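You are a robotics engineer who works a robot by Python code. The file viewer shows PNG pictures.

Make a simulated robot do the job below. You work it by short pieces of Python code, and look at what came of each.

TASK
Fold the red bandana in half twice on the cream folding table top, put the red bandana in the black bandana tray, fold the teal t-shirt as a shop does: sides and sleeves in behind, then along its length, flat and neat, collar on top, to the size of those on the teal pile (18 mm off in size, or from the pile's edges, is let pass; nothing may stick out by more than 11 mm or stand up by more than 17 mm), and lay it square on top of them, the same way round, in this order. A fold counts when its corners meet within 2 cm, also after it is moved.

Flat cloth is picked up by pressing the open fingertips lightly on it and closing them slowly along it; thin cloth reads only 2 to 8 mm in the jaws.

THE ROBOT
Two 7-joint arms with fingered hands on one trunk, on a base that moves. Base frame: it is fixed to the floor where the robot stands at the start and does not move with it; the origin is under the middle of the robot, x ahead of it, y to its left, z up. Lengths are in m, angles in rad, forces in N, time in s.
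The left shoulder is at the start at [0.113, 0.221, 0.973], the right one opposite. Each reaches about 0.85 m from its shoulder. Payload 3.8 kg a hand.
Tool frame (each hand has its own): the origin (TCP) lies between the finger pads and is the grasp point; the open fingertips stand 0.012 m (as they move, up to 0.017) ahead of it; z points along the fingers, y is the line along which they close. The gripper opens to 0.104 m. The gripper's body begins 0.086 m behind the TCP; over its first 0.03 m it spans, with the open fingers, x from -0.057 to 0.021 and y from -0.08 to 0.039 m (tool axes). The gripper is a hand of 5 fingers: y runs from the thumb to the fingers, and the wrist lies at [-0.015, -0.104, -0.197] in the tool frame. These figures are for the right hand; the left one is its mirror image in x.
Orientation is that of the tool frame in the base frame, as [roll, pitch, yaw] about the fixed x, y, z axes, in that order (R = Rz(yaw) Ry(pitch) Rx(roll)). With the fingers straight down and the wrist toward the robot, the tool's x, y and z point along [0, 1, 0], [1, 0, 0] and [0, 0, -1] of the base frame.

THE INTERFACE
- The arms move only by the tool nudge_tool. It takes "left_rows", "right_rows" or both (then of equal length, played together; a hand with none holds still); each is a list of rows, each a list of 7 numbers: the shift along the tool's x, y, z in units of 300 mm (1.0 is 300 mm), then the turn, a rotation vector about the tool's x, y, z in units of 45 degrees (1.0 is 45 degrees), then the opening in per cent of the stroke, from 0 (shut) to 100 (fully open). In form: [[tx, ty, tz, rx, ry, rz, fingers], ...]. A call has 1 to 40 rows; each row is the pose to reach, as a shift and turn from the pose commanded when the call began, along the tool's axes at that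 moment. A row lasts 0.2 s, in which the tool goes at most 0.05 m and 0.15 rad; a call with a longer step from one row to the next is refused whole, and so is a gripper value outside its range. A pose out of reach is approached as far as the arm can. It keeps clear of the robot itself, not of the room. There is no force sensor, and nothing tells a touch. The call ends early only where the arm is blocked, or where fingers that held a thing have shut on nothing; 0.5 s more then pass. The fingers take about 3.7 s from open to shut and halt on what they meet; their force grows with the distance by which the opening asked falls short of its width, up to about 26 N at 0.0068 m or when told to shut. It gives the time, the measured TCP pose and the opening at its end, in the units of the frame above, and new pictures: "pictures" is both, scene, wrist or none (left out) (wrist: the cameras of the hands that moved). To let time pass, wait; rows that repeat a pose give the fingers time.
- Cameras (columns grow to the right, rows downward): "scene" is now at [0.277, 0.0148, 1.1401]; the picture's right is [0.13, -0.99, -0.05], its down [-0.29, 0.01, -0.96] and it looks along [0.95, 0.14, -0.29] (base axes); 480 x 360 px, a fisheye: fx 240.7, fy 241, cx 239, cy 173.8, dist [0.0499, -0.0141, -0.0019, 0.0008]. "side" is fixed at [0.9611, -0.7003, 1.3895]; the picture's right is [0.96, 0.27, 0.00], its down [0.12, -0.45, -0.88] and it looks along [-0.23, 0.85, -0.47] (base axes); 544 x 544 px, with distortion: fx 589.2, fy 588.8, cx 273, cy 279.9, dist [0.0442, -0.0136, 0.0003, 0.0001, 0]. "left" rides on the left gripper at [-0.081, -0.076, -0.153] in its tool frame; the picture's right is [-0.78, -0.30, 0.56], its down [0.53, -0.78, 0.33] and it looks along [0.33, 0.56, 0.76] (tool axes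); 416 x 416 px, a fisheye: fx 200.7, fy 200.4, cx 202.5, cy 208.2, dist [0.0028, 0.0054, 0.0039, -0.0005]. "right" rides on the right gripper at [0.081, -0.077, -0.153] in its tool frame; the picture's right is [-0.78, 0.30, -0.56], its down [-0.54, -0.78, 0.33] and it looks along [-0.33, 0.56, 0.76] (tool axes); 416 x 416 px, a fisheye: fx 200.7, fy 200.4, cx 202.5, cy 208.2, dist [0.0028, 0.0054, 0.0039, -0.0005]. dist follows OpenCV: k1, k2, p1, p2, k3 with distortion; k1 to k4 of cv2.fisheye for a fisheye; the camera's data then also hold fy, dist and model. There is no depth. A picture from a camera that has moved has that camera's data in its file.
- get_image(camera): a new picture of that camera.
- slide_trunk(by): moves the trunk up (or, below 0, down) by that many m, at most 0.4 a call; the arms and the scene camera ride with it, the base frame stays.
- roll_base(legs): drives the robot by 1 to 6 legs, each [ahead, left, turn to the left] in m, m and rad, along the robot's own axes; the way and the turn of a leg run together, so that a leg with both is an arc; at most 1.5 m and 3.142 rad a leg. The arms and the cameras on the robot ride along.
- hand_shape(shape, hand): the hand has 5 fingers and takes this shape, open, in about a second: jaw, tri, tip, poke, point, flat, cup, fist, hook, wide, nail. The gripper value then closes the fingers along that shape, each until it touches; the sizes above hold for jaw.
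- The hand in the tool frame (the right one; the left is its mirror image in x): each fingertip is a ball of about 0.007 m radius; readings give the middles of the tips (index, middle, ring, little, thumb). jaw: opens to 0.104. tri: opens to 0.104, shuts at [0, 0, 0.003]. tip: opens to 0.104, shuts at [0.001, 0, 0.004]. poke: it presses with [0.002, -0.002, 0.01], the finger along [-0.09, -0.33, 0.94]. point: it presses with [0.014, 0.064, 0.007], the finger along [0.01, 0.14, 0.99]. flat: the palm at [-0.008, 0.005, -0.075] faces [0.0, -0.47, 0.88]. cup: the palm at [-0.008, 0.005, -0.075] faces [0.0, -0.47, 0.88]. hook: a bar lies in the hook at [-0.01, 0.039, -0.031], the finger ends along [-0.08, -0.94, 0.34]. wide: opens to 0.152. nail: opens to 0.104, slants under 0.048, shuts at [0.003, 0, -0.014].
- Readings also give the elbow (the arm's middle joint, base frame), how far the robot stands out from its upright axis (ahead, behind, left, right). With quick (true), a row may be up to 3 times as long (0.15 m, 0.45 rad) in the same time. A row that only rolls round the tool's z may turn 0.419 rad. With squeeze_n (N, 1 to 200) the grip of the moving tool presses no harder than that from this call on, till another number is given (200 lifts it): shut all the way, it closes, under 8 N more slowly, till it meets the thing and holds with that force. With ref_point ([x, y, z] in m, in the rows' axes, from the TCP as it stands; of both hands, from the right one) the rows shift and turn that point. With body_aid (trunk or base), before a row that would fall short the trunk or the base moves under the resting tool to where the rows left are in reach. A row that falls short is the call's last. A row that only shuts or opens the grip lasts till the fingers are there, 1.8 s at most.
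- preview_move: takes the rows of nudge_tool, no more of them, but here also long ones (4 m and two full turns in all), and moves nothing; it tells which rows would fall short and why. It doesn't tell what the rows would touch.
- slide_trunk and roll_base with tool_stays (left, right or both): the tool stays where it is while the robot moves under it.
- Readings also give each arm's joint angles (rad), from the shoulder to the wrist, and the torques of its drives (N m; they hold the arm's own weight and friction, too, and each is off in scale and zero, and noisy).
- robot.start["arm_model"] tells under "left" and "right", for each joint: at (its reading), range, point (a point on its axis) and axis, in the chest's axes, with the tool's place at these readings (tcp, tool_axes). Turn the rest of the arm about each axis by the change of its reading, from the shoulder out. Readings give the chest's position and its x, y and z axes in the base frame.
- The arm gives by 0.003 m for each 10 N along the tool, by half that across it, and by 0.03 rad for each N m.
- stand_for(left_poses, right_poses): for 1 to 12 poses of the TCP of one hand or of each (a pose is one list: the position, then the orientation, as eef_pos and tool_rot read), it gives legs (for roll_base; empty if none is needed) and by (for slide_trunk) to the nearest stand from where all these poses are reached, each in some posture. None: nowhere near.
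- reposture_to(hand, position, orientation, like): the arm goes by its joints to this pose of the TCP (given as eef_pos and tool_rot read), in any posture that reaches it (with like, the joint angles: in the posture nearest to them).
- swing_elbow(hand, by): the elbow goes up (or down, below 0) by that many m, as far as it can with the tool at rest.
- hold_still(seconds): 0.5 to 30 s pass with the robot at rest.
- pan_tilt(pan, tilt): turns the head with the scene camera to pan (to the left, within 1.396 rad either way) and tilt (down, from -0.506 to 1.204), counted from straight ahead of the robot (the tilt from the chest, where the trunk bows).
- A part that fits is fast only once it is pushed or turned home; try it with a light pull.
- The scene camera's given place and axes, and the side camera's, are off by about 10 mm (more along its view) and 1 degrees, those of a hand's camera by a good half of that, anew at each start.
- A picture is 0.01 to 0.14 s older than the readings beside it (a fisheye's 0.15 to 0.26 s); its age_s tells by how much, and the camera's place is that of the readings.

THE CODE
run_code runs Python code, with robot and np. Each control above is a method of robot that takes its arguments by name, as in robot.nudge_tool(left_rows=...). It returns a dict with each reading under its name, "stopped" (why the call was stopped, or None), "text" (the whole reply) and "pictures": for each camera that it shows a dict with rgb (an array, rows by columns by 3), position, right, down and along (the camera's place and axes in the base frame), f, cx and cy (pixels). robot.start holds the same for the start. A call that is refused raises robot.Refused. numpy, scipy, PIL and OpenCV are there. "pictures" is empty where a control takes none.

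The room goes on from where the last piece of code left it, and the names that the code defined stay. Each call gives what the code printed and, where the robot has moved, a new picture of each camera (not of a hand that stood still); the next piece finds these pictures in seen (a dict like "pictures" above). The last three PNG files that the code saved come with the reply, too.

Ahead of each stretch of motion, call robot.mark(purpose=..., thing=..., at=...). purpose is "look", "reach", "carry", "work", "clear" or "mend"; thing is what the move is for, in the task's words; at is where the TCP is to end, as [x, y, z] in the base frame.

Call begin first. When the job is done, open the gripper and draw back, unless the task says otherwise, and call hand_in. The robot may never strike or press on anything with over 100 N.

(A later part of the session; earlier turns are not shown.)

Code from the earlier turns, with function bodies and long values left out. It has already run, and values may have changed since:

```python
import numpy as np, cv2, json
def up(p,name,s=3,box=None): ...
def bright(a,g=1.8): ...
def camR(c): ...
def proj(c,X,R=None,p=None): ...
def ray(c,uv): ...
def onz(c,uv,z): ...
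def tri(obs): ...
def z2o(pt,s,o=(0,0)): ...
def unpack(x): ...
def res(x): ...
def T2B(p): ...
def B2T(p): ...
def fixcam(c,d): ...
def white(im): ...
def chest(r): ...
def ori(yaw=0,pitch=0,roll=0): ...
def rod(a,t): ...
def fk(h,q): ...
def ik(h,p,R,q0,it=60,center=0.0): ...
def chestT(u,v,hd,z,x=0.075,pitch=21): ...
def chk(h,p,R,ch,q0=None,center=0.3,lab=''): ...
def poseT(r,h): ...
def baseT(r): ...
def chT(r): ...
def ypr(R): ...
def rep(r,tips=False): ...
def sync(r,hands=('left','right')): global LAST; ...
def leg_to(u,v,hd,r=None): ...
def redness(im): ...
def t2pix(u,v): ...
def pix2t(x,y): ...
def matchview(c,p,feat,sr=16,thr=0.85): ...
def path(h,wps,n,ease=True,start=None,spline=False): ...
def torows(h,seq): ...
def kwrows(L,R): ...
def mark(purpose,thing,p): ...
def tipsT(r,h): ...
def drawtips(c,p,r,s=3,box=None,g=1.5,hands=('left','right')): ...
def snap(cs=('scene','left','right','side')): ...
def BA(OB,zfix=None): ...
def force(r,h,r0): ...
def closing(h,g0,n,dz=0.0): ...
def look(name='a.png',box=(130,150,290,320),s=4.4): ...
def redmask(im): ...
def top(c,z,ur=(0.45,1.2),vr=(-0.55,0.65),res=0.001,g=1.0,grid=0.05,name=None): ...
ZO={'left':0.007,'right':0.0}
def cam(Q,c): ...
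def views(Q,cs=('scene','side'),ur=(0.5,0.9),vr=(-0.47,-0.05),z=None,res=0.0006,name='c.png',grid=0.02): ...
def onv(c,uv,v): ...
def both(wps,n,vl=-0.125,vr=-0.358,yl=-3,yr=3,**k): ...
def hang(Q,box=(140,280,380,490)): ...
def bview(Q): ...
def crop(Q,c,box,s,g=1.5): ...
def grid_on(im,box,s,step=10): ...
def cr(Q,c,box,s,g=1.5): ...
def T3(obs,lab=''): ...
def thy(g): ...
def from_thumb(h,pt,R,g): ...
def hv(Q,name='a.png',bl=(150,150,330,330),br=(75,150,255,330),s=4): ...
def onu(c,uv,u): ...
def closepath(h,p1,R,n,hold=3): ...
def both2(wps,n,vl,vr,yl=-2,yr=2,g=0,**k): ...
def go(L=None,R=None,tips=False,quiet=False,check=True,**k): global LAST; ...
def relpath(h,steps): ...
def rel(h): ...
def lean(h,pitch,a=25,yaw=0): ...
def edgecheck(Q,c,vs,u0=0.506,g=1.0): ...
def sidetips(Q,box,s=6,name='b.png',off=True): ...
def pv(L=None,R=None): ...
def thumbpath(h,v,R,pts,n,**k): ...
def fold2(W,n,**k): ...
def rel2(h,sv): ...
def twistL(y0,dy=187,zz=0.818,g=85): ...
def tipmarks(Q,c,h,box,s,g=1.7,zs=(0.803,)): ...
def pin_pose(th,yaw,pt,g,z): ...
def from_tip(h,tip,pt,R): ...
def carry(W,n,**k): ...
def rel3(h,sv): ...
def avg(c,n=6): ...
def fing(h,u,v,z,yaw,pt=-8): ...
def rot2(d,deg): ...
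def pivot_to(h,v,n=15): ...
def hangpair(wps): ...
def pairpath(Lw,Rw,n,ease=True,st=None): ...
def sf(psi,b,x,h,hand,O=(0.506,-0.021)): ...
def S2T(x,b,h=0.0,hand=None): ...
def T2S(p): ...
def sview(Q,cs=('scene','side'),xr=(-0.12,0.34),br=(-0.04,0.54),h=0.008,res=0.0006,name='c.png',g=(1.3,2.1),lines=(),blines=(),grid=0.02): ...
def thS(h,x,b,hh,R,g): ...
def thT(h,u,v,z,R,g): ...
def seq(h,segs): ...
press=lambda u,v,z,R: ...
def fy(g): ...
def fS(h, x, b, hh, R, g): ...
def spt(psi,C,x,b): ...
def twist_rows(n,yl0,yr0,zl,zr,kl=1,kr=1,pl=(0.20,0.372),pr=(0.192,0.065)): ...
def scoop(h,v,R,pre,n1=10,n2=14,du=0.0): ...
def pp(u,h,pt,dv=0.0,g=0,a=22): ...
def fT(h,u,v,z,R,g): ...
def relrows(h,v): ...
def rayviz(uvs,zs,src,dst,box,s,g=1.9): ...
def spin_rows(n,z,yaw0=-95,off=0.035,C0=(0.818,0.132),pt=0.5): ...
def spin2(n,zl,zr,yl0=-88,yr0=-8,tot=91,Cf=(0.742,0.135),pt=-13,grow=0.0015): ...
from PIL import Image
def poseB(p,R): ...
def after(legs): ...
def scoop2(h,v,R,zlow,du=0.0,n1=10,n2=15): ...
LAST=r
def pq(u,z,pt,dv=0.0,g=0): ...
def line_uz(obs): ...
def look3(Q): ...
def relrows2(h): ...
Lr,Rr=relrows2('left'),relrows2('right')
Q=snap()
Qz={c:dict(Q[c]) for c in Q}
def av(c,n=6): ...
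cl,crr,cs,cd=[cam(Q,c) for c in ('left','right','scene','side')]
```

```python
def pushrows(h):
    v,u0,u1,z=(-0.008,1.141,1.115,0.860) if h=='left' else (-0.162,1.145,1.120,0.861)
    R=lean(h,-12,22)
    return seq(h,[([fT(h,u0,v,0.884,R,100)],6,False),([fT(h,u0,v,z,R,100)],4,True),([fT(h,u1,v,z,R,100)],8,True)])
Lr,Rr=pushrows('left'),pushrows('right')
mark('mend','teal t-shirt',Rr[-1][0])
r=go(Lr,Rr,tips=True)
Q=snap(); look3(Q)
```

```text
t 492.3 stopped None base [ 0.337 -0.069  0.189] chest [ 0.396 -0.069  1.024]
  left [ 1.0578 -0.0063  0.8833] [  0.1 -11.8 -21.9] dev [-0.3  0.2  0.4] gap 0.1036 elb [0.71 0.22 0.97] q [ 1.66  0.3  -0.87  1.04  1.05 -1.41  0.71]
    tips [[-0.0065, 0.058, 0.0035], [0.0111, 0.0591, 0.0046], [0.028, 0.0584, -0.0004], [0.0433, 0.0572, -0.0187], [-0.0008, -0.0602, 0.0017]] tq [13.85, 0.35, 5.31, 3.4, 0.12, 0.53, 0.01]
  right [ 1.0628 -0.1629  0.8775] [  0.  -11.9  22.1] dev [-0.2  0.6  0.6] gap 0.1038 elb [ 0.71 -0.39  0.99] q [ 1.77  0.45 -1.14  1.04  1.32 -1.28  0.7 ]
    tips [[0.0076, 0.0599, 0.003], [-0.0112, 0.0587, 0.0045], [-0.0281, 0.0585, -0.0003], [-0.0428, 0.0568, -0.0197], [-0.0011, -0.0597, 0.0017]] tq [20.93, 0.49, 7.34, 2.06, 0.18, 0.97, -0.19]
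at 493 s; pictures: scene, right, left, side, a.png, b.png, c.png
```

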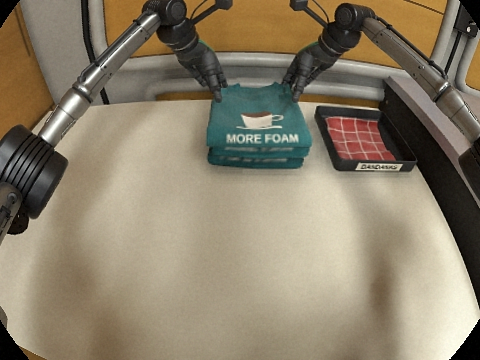

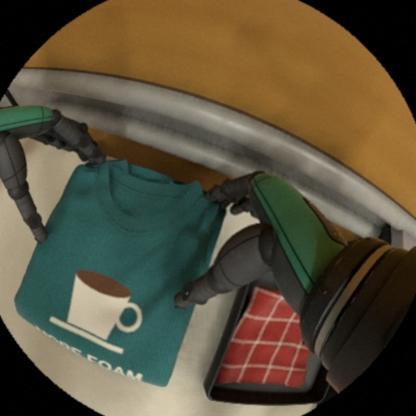

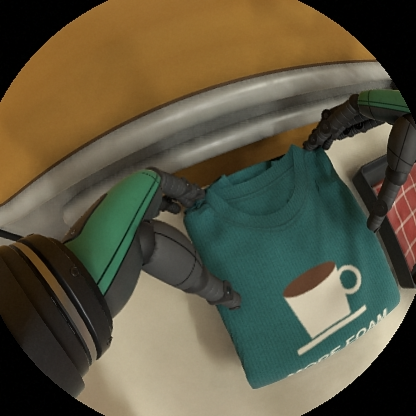

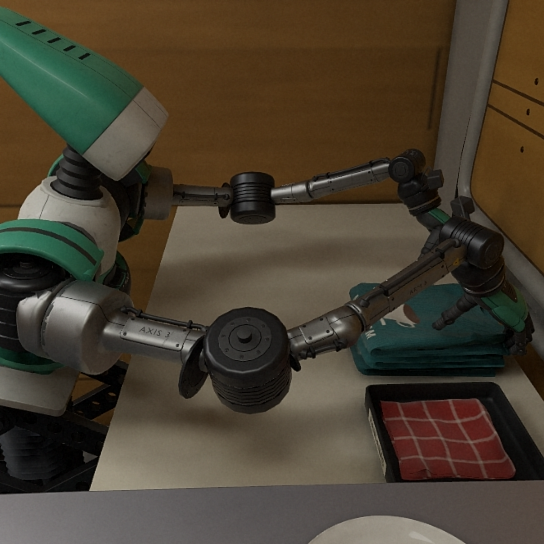

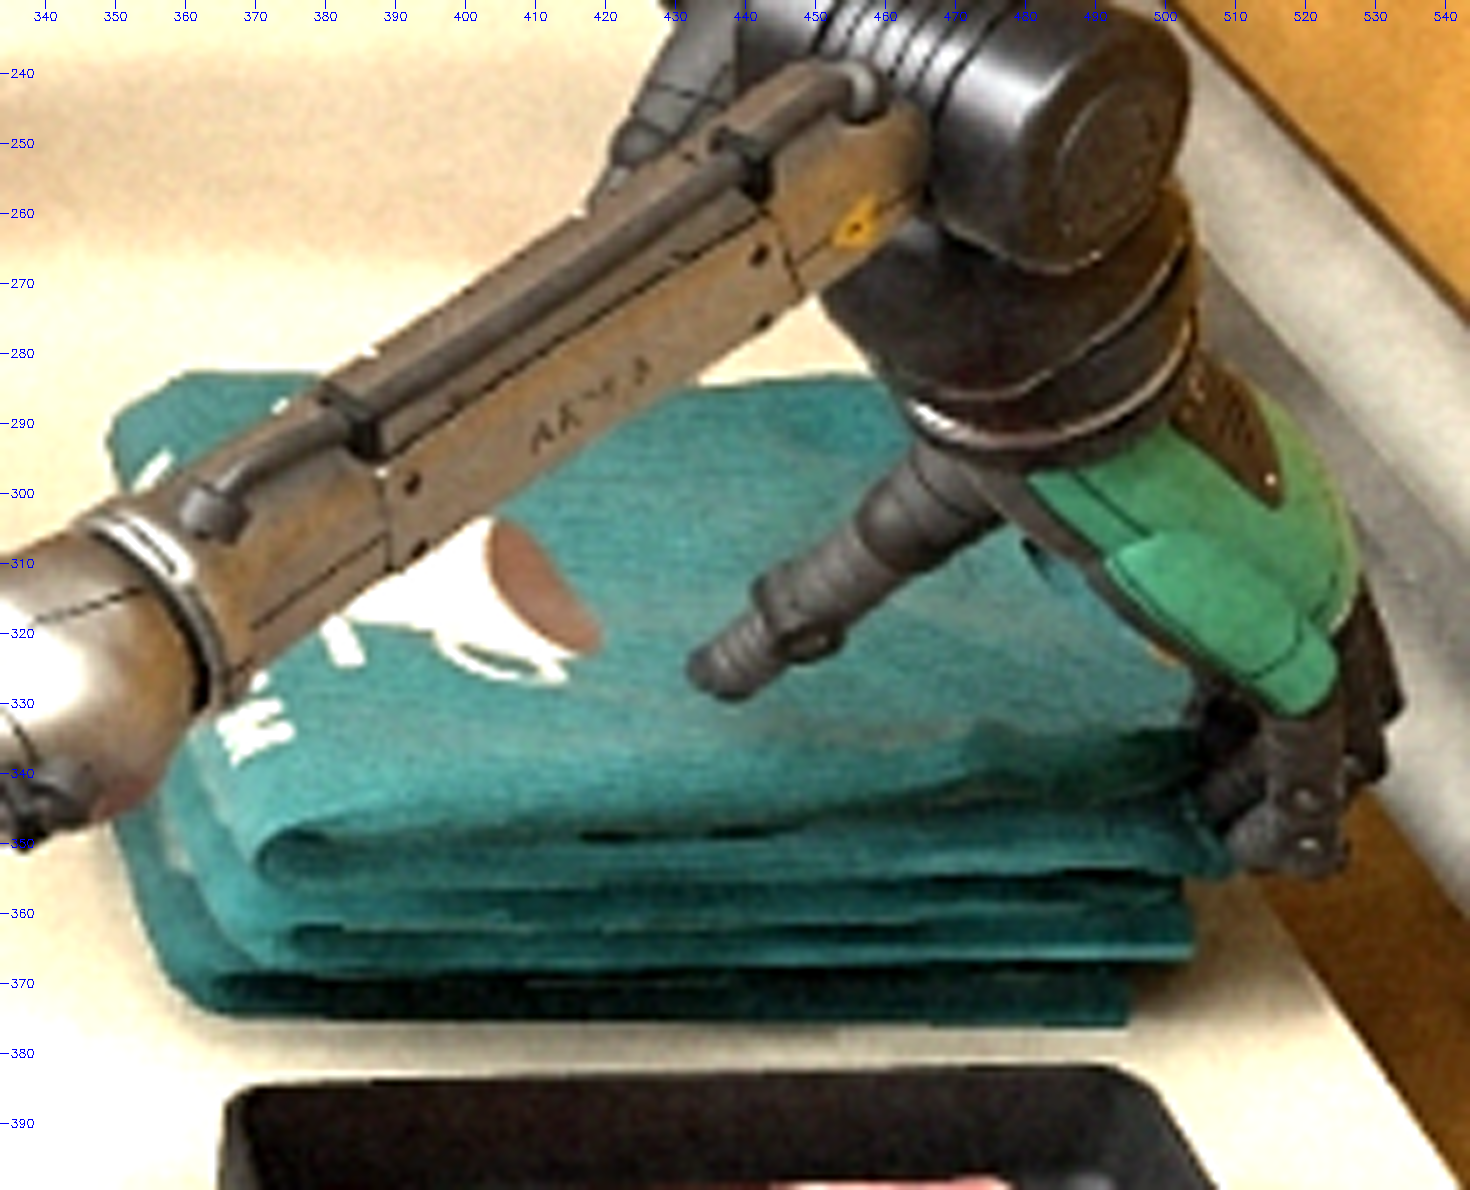

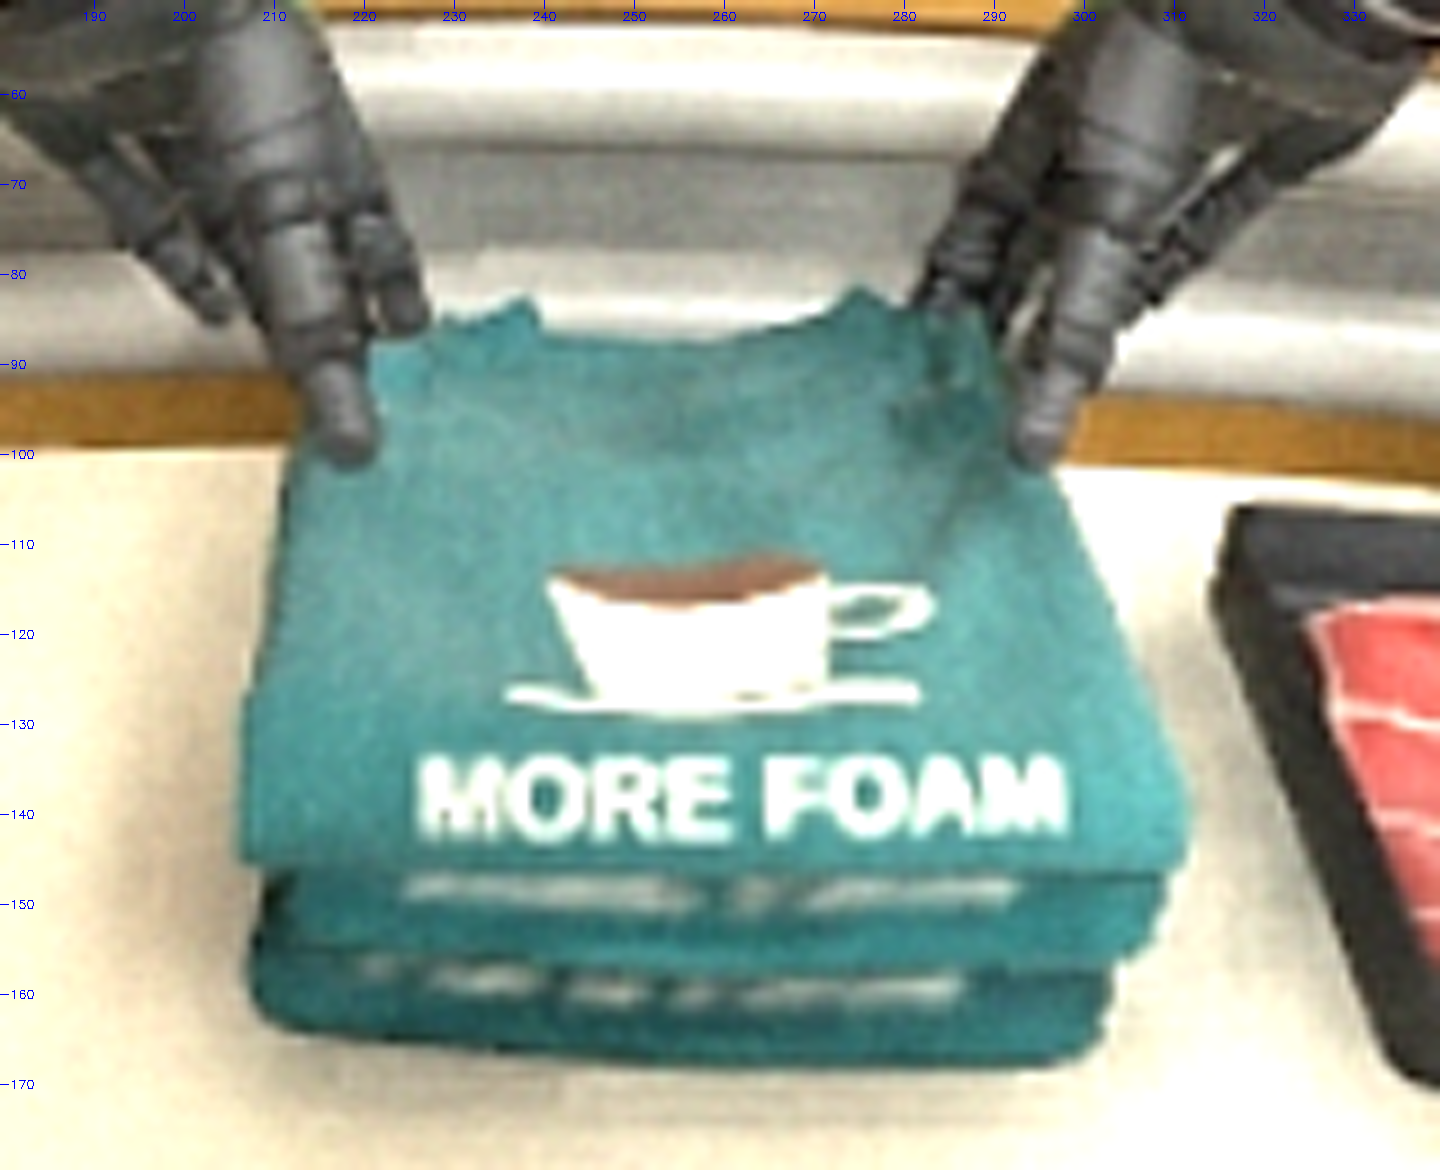

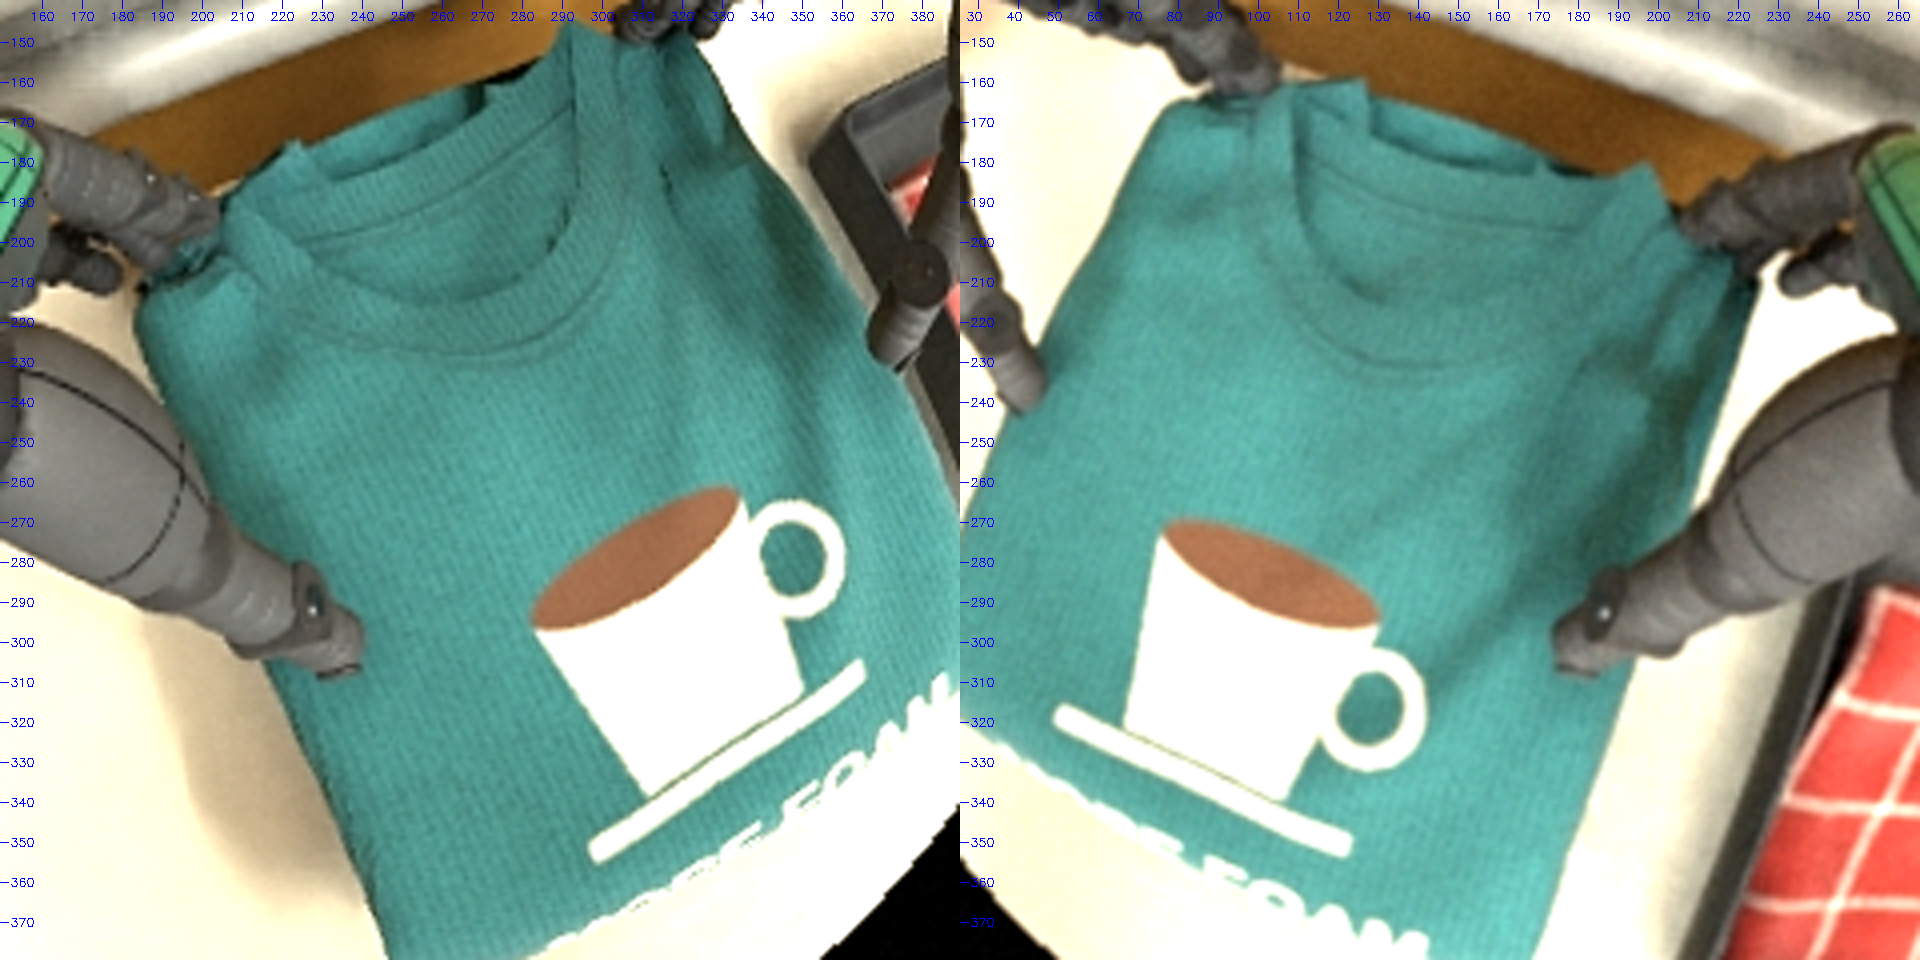

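```python
def thP(h,u,v,z,pt,g=100):
    R=lean(h,pt,22); return (np.array([u,v,z+ZO[h]])-R@np.array([0,-0.060,0.002]),R,g)
def strokerows(h):
    v,uf,zf,d,zp=(-0.007,1.130,0.860,0.013,0.866) if h=='left' else (-0.163,1.135,0.861,0.008,0.868)
    return seq(h,[([fT(h,uf,v,zf+0.002,lean(h,-11,22),100),thP(h,1.016,v,0.882,2),thP(h,1.016,v,zp,8)],9,True),([thP(h,1.016+d,v,zp,8)],6,True)])
Lr,Rr=strokerows('left'),strokerows('right')
mark('work','teal t-shirt',Rr[-1][0])
r=go(Lr,Rr,tips=True)
Q=snap(); look3(Q)
```

```text
t 496.1 stopped None base [ 0.337 -0.069  0.189] chest [ 0.396 -0.069  1.024]
  left [ 1.0879 -0.0067  0.8844] [ -0.    7.9 -22. ] dev [-0.3 -0.4  1.2] gap 0.1036 elb [0.7  0.25 0.94] q [ 1.55  0.42 -0.9   1.28  0.88 -1.11  0.78]
    tips [[-0.0065, 0.058, 0.0035], [0.0111, 0.0591, 0.0046], [0.028, 0.0584, -0.0004], [0.0433, 0.0572, -0.0187], [-0.0008, -0.0602, 0.0017]] tq [13.2, 0.9, 6.01, 3.06, -0.31, 0.86, 0.01]
  right [ 1.0826 -0.1632  0.8791] [-0.   8.1 21.9] dev [-0.6  0.5  0.9] gap 0.1038 elb [ 0.69 -0.43  0.97] q [ 1.68  0.61 -1.18  1.35  1.08 -0.98  0.85]
    tips [[0.0076, 0.0599, 0.003], [-0.0112, 0.0587, 0.0045], [-0.0281, 0.0585, -0.0003], [-0.0428, 0.0568, -0.0197], [-0.0001, -0.0605, 0.0007]] tq [19.54, 1.77, 8.95, 2.2, -0.16, 1.33, -0.01]
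at 496 s; pictures: scene, right, left, side, a.png, b.png, c.png
```

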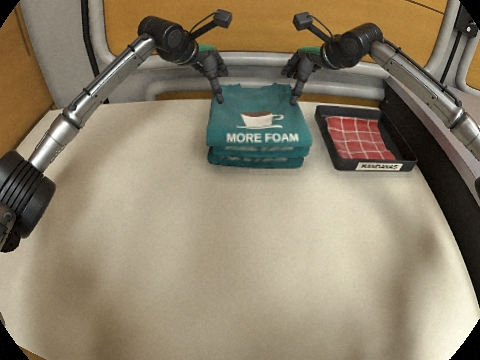

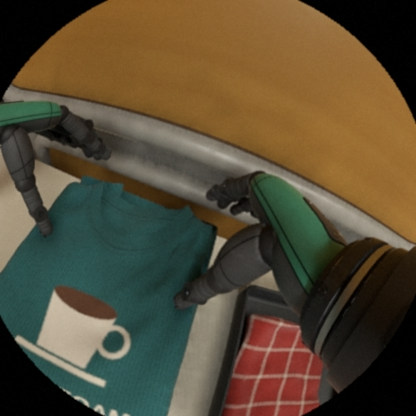

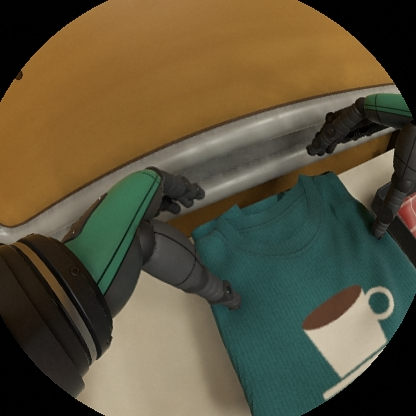

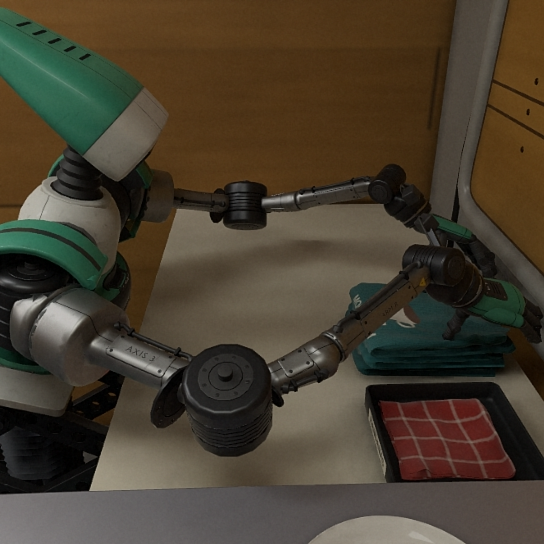

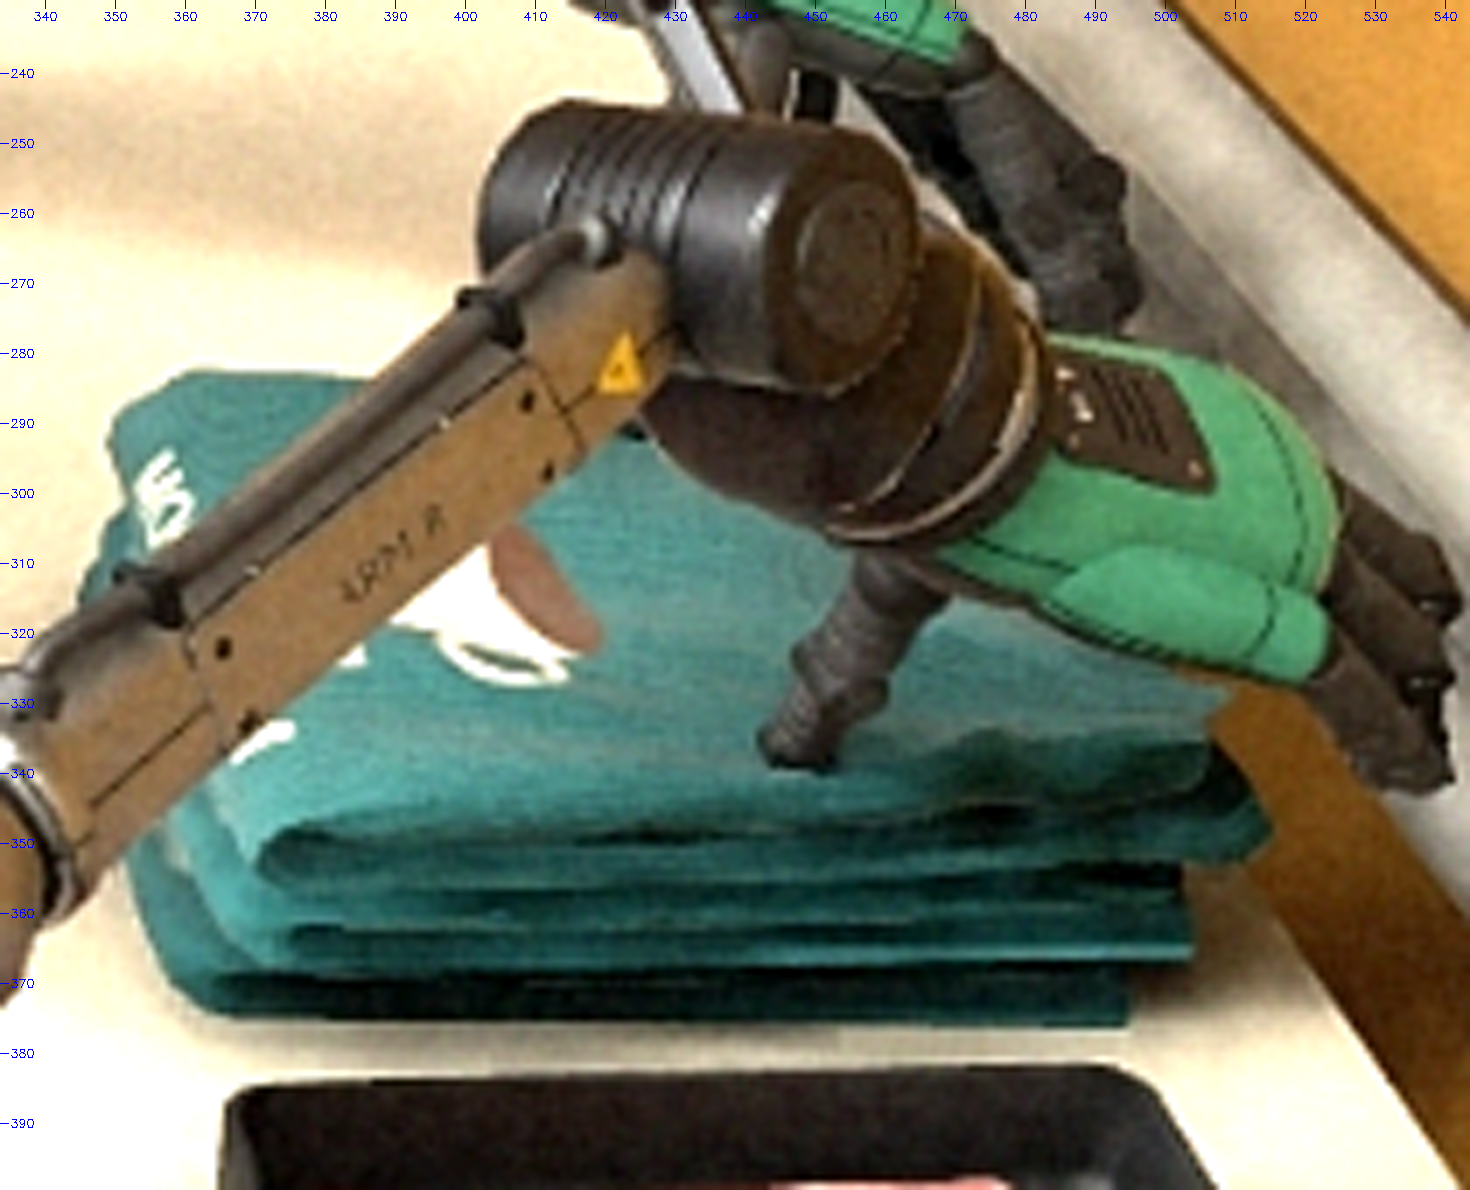

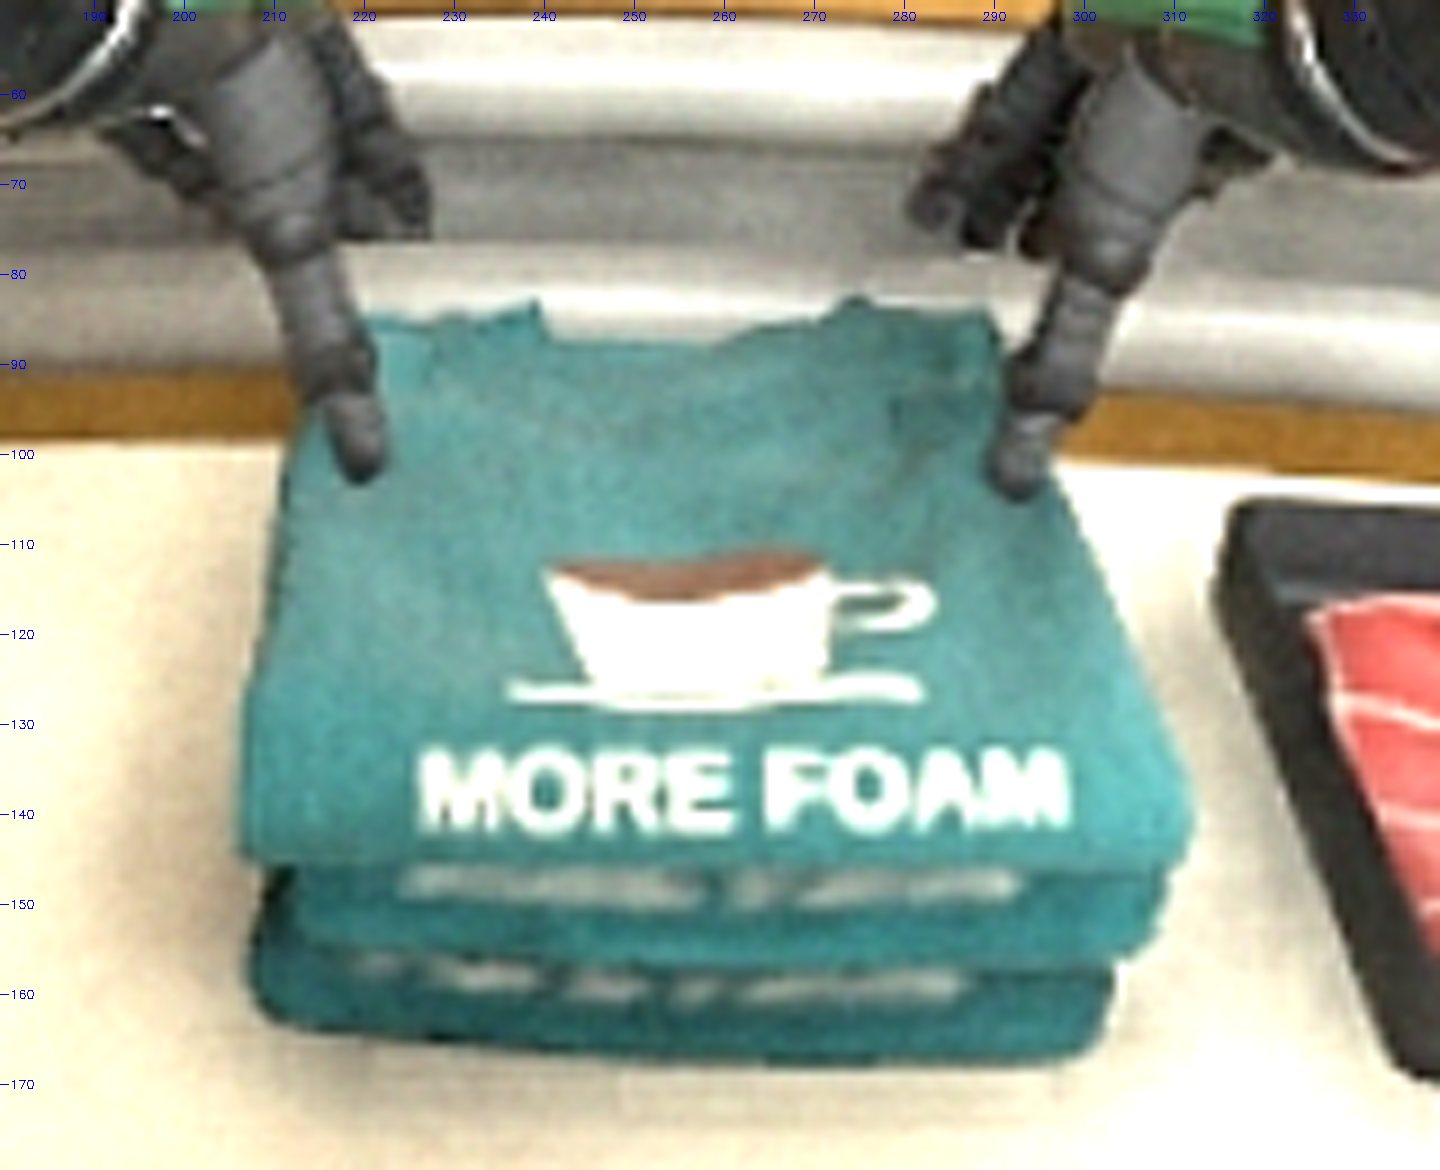

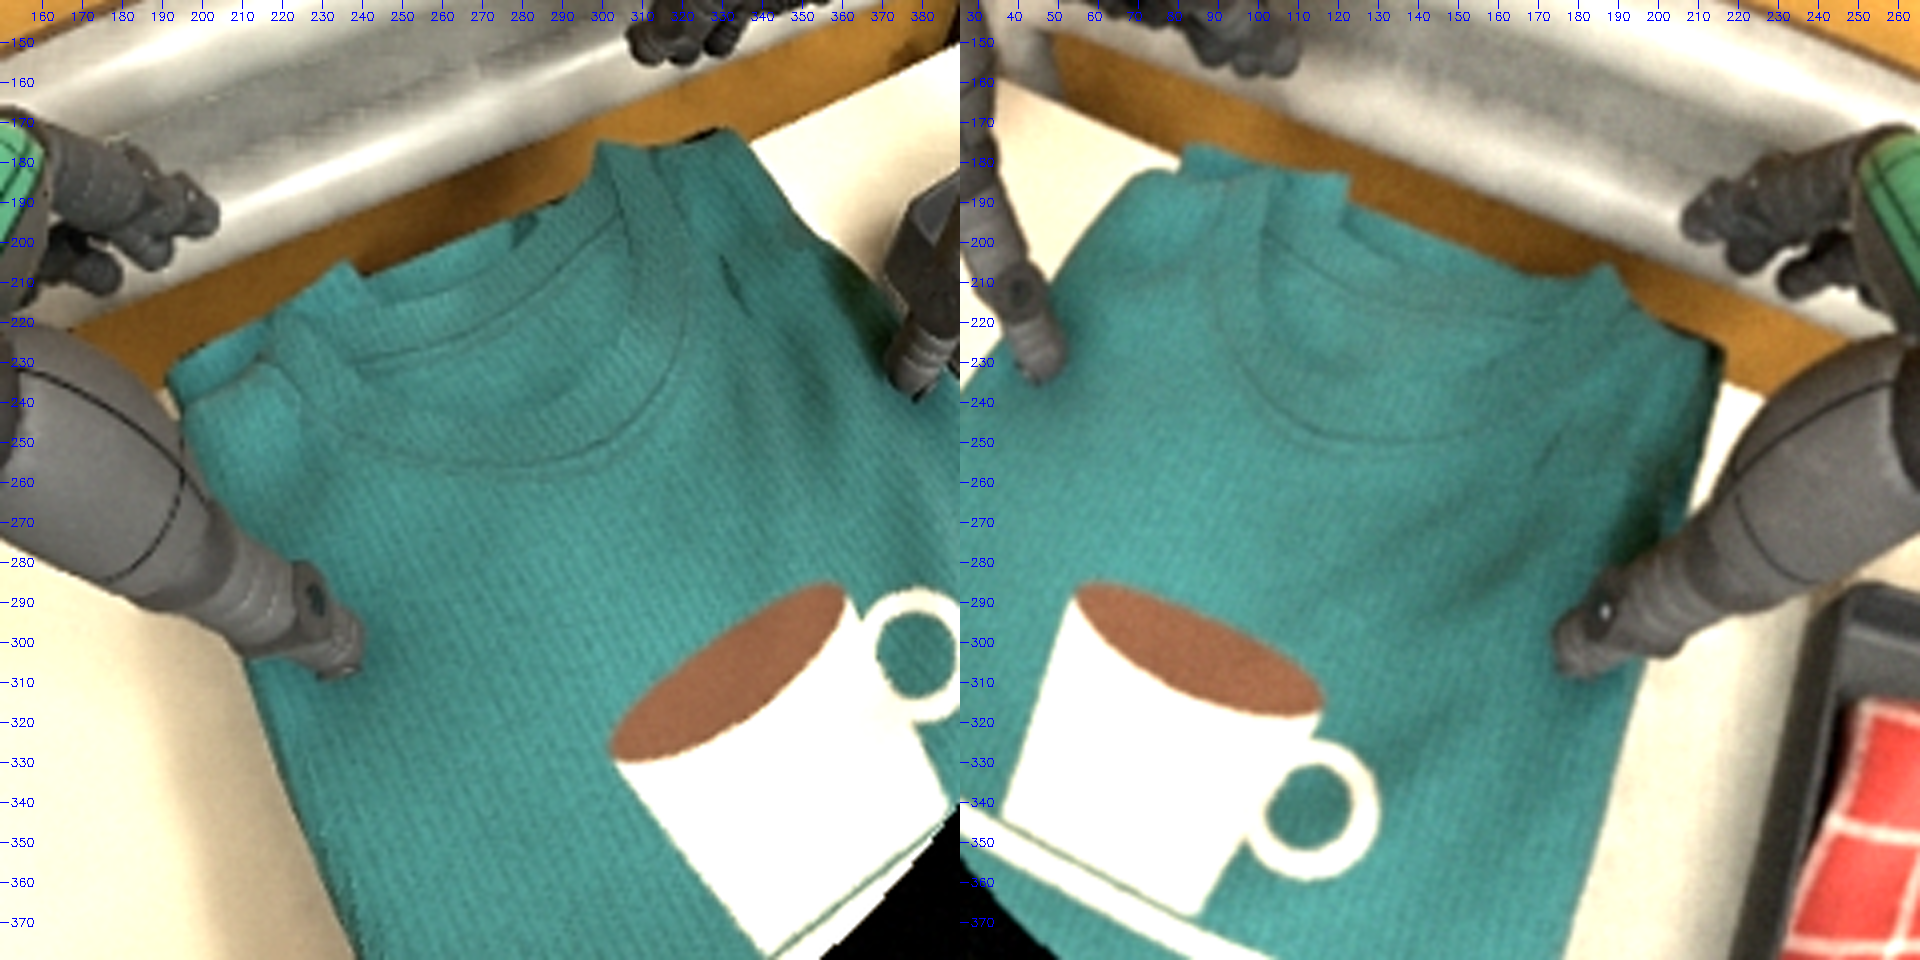

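```python
Qz={c:dict(Q[c]) for c in Q}
for c in Q: Qz[c]['rgb']=av(c)
Image.fromarray(np.hstack([cr(Qz,'left',(180,160,345,260),6,2.4),cr(Qz,'right',(60,160,225,260),6,2.6)])).save('a.png')
Image.fromarray(cr(Qz,'side',(430,305,544,385),14,3.4)).save('b.png')
```

```text
at 497 s; pictures: a.png, b.png
```

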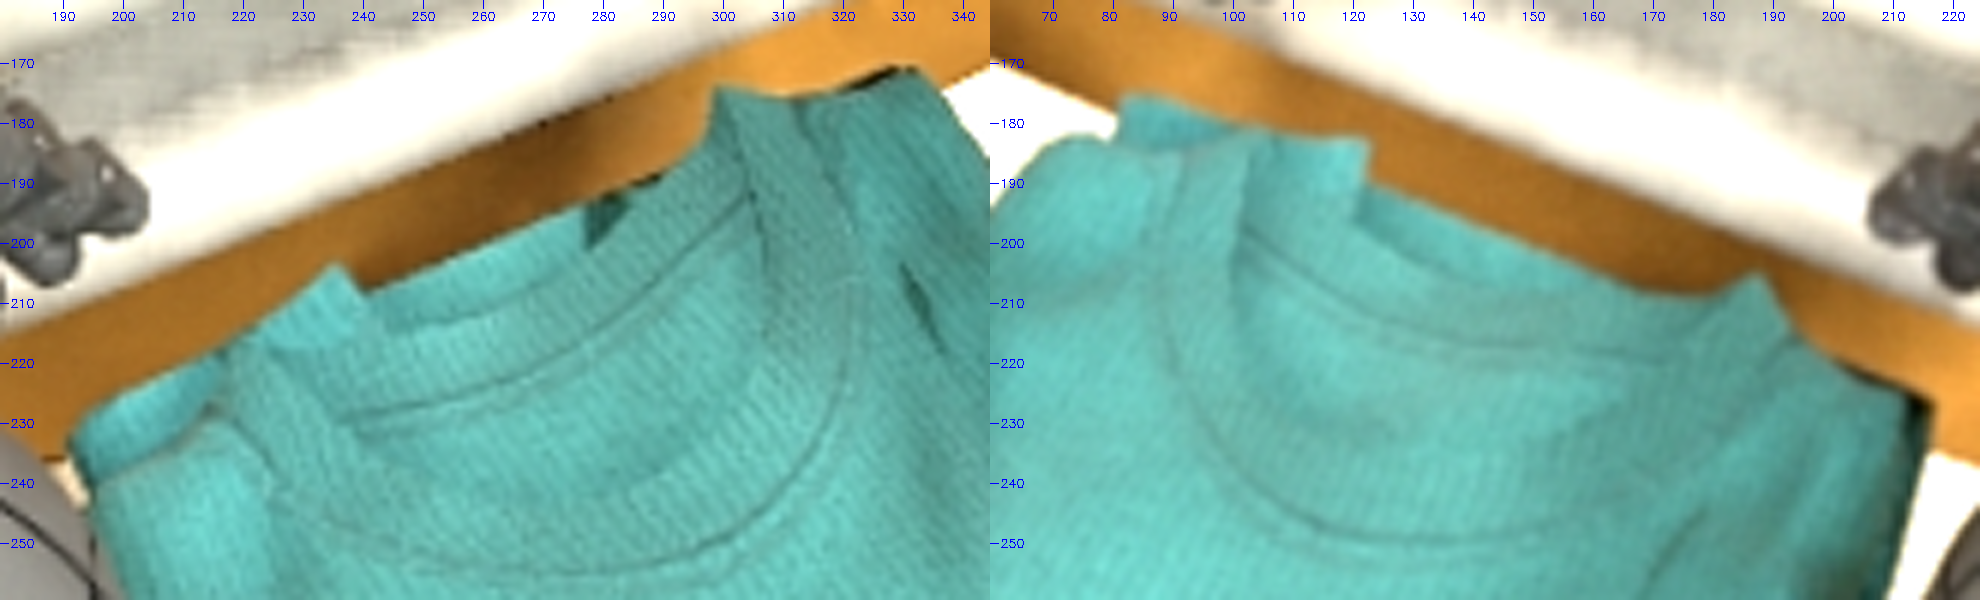

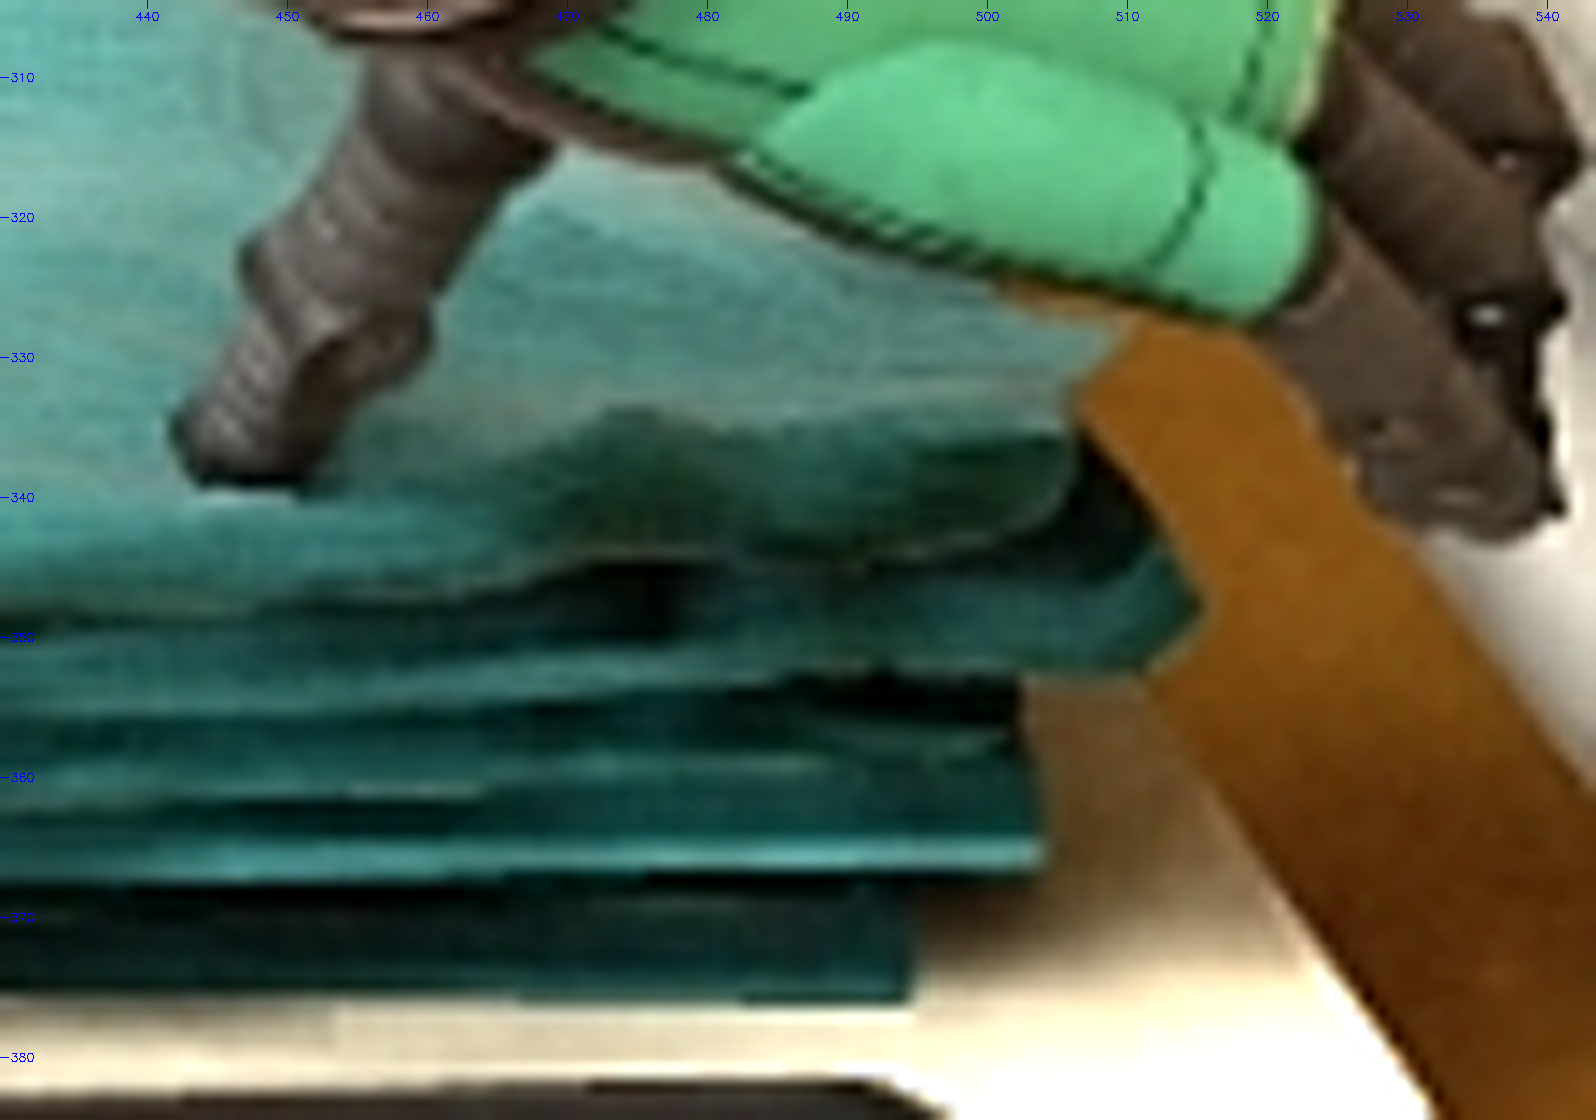

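```python
cl,crr,cs,cd=[cam(Q,c) for c in ('left','right','scene','side')]
T3([(cl,(298.5,173.5)),(crr,(188,204.5)),(cd,(510,328))],'R collar tip')
T3([(cl,(221,215)),(crr,(103,181.5))],'L collar tip')
T3([(cl,(235.5,203)),(crr,(122.5,182.5)),(cs,(239,83))],'L tab')
T3([(cl,(331,170.5)),(crr,(217,226)),(cd,(515.5,348))],'R hem')
T3([(cl,(192.5,229)),(crr,(83,175))],'L hem')
T3([(cl,(333.5,172)),(crr,(211,226)),(cd,(506.3,336))],'R shoulder')
T3([(cl,(195,241)),(crr,(70,183))],'L shoulder')
T3([(cl,(214,229.5)),(crr,(86,185.5))],'L shoulder inner')
T3([(cl,(277,194)),(crr,(157,204))],'R panel hem corner')
T3([(cl,(302,327)),(crr,(53.5,289)),(cs,(240.5,112.5))],'cup L'); T3([(cl,(361.5,287)),(crr,(116,316)),(cs,(271.5,112)),(cd,(419,322))],'cup R')
for h in ('left','right'): print((tipsT(LAST,h)-[0,0,ZO[h]])[4].round(4))
T3([(cl,(234,303)),(crr,(45,231)),(cs,(219.5,100))],'L thumb'); T3([(cl,(378,233)),(crr,(179,303)),(cs,(292.5,102)),(cd,(447,335))],'R thumb')
```

```text
R collar tip [ 1.1343 -0.1353  0.864 ] [array([ 0.1, -0.4]), array([-0.2, -0.5]), array([-0.4,  0.4])]
L collar tip [ 1.1175 -0.0272  0.8661] [array([0.3, 0.9]), array([ 0.3, -0.7])]
L tab [ 1.1319 -0.047   0.8592] [array([-1. ,  0.7]), array([0. , 0.2]), array([ 0.5, -0.2])]
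R hem [ 1.1251 -0.1804  0.857 ] [array([-1.8, -0.1]), array([2.2, 0.5]), array([-1.3, -0.3])]
L hem [1.1175 0.007  0.8621] [array([0.2, 0.6]), array([ 0.2, -0.5])]
R shoulder [ 1.1114 -0.1702  0.8715] [array([-1.2, -0.9]), array([ 1.4, -0.4]), array([-1.7,  0.5])]
L shoulder [1.0938 0.0066 0.8711] [array([0.9, 2.3]), array([ 0.8, -1.8])]
L shoulder inner [ 1.0996 -0.0148  0.8706] [array([0.6, 1.6]), array([ 0.6, -1.3])]
R panel hem corner [ 1.1263 -0.0995  0.8524] [array([0. , 0.1]), array([ 0.1, -0.1])]
cup L [ 0.9827 -0.0523  0.8632] [array([0.3, 2.2]), array([ 0.9, -1.6]), array([ 0.3, -0. ])]
cup R [ 0.9884 -0.116   0.8646] [array([-0.4, -0.2]), array([ 0.1, -1.3]), array([ 0.2, -1. ]), array([-1.6,  1. ])]
[ 1.0284 -0.008   0.8679]
[ 1.0228 -0.1631  0.8699]
L thumb [ 1.0262 -0.0075  0.867 ] [array([-1.2,  0.7]), array([-0.5, -1. ]), array([0.9, 0.3])]
R thumb [ 1.0208 -0.1631  0.8701] [array([ 0.4, -0.1]), array([ 1.3, -1.7]), array([-0.4, -0.2]), array([-1.3,  0.6])]
at 497 s; pictures: none, as the robot has not moved
```

```python
def thP(h,u,v,z,pt,g=100):
    R=lean(h,pt,22); return (np.array([u,v,z+ZO[h]])-R@np.array([0,-0.008-0.052*g/100,0.002+0.001*min(1,(100-g)/25)]),R,g)
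Lr=seq('left',[([thP('left',1.029,-0.007,0.860,7)],3,True),([thP('left',1.043,-0.007,0.860,7,74)],8,False)])
Rr=seq('right',[([thP('right',1.024,-0.163,0.863,7)],3,True),([thP('right',1.028,-0.163,0.863,7,92)],8,False)])
r=go(Lr,Rr,tips=True)
Q=snap(); look3(Q)
```

```text
t 511.2 stopped None base [ 0.337 -0.069  0.189] chest [ 0.396 -0.069  1.024]
  left [ 1.0884 -0.0061  0.8763] [  0.1   7.3 -22. ] dev [-0.4 -0.2  0.9] gap 0.0772 elb [0.7  0.25 0.93] q [ 1.54  0.41 -0.91  1.27  0.88 -1.11  0.77]
    tips [[-0.0056, 0.0459, 0.0037], [0.0112, 0.0451, 0.0041], [0.0281, 0.0462, 0.0], [0.0427, 0.0454, -0.0138], [0.0, -0.0486, 0.0033]] tq [13.43, 0.37, 5.88, 2.91, -0.16, 0.8, -0.05]
  right [ 1.0824 -0.1635  0.8721] [-0.   6.9 21.9] dev [-0.8  0.4  0.2] gap 0.0916 elb [ 0.69 -0.43  0.97] q [ 1.68  0.6  -1.18  1.33  1.09 -0.98  0.84]
    tips [[0.0064, 0.055, 0.0045], [-0.0109, 0.0545, 0.0039], [-0.0265, 0.0548, 0.0004], [-0.0431, 0.0537, -0.017], [0.0006, -0.056, 0.0022]] tq [19.72, 1.33, 9.1, 1.96, -0.13, 1.32, -0.12]
at 512 s; pictures: scene, right, left, side, a.png, b.png, c.png
```

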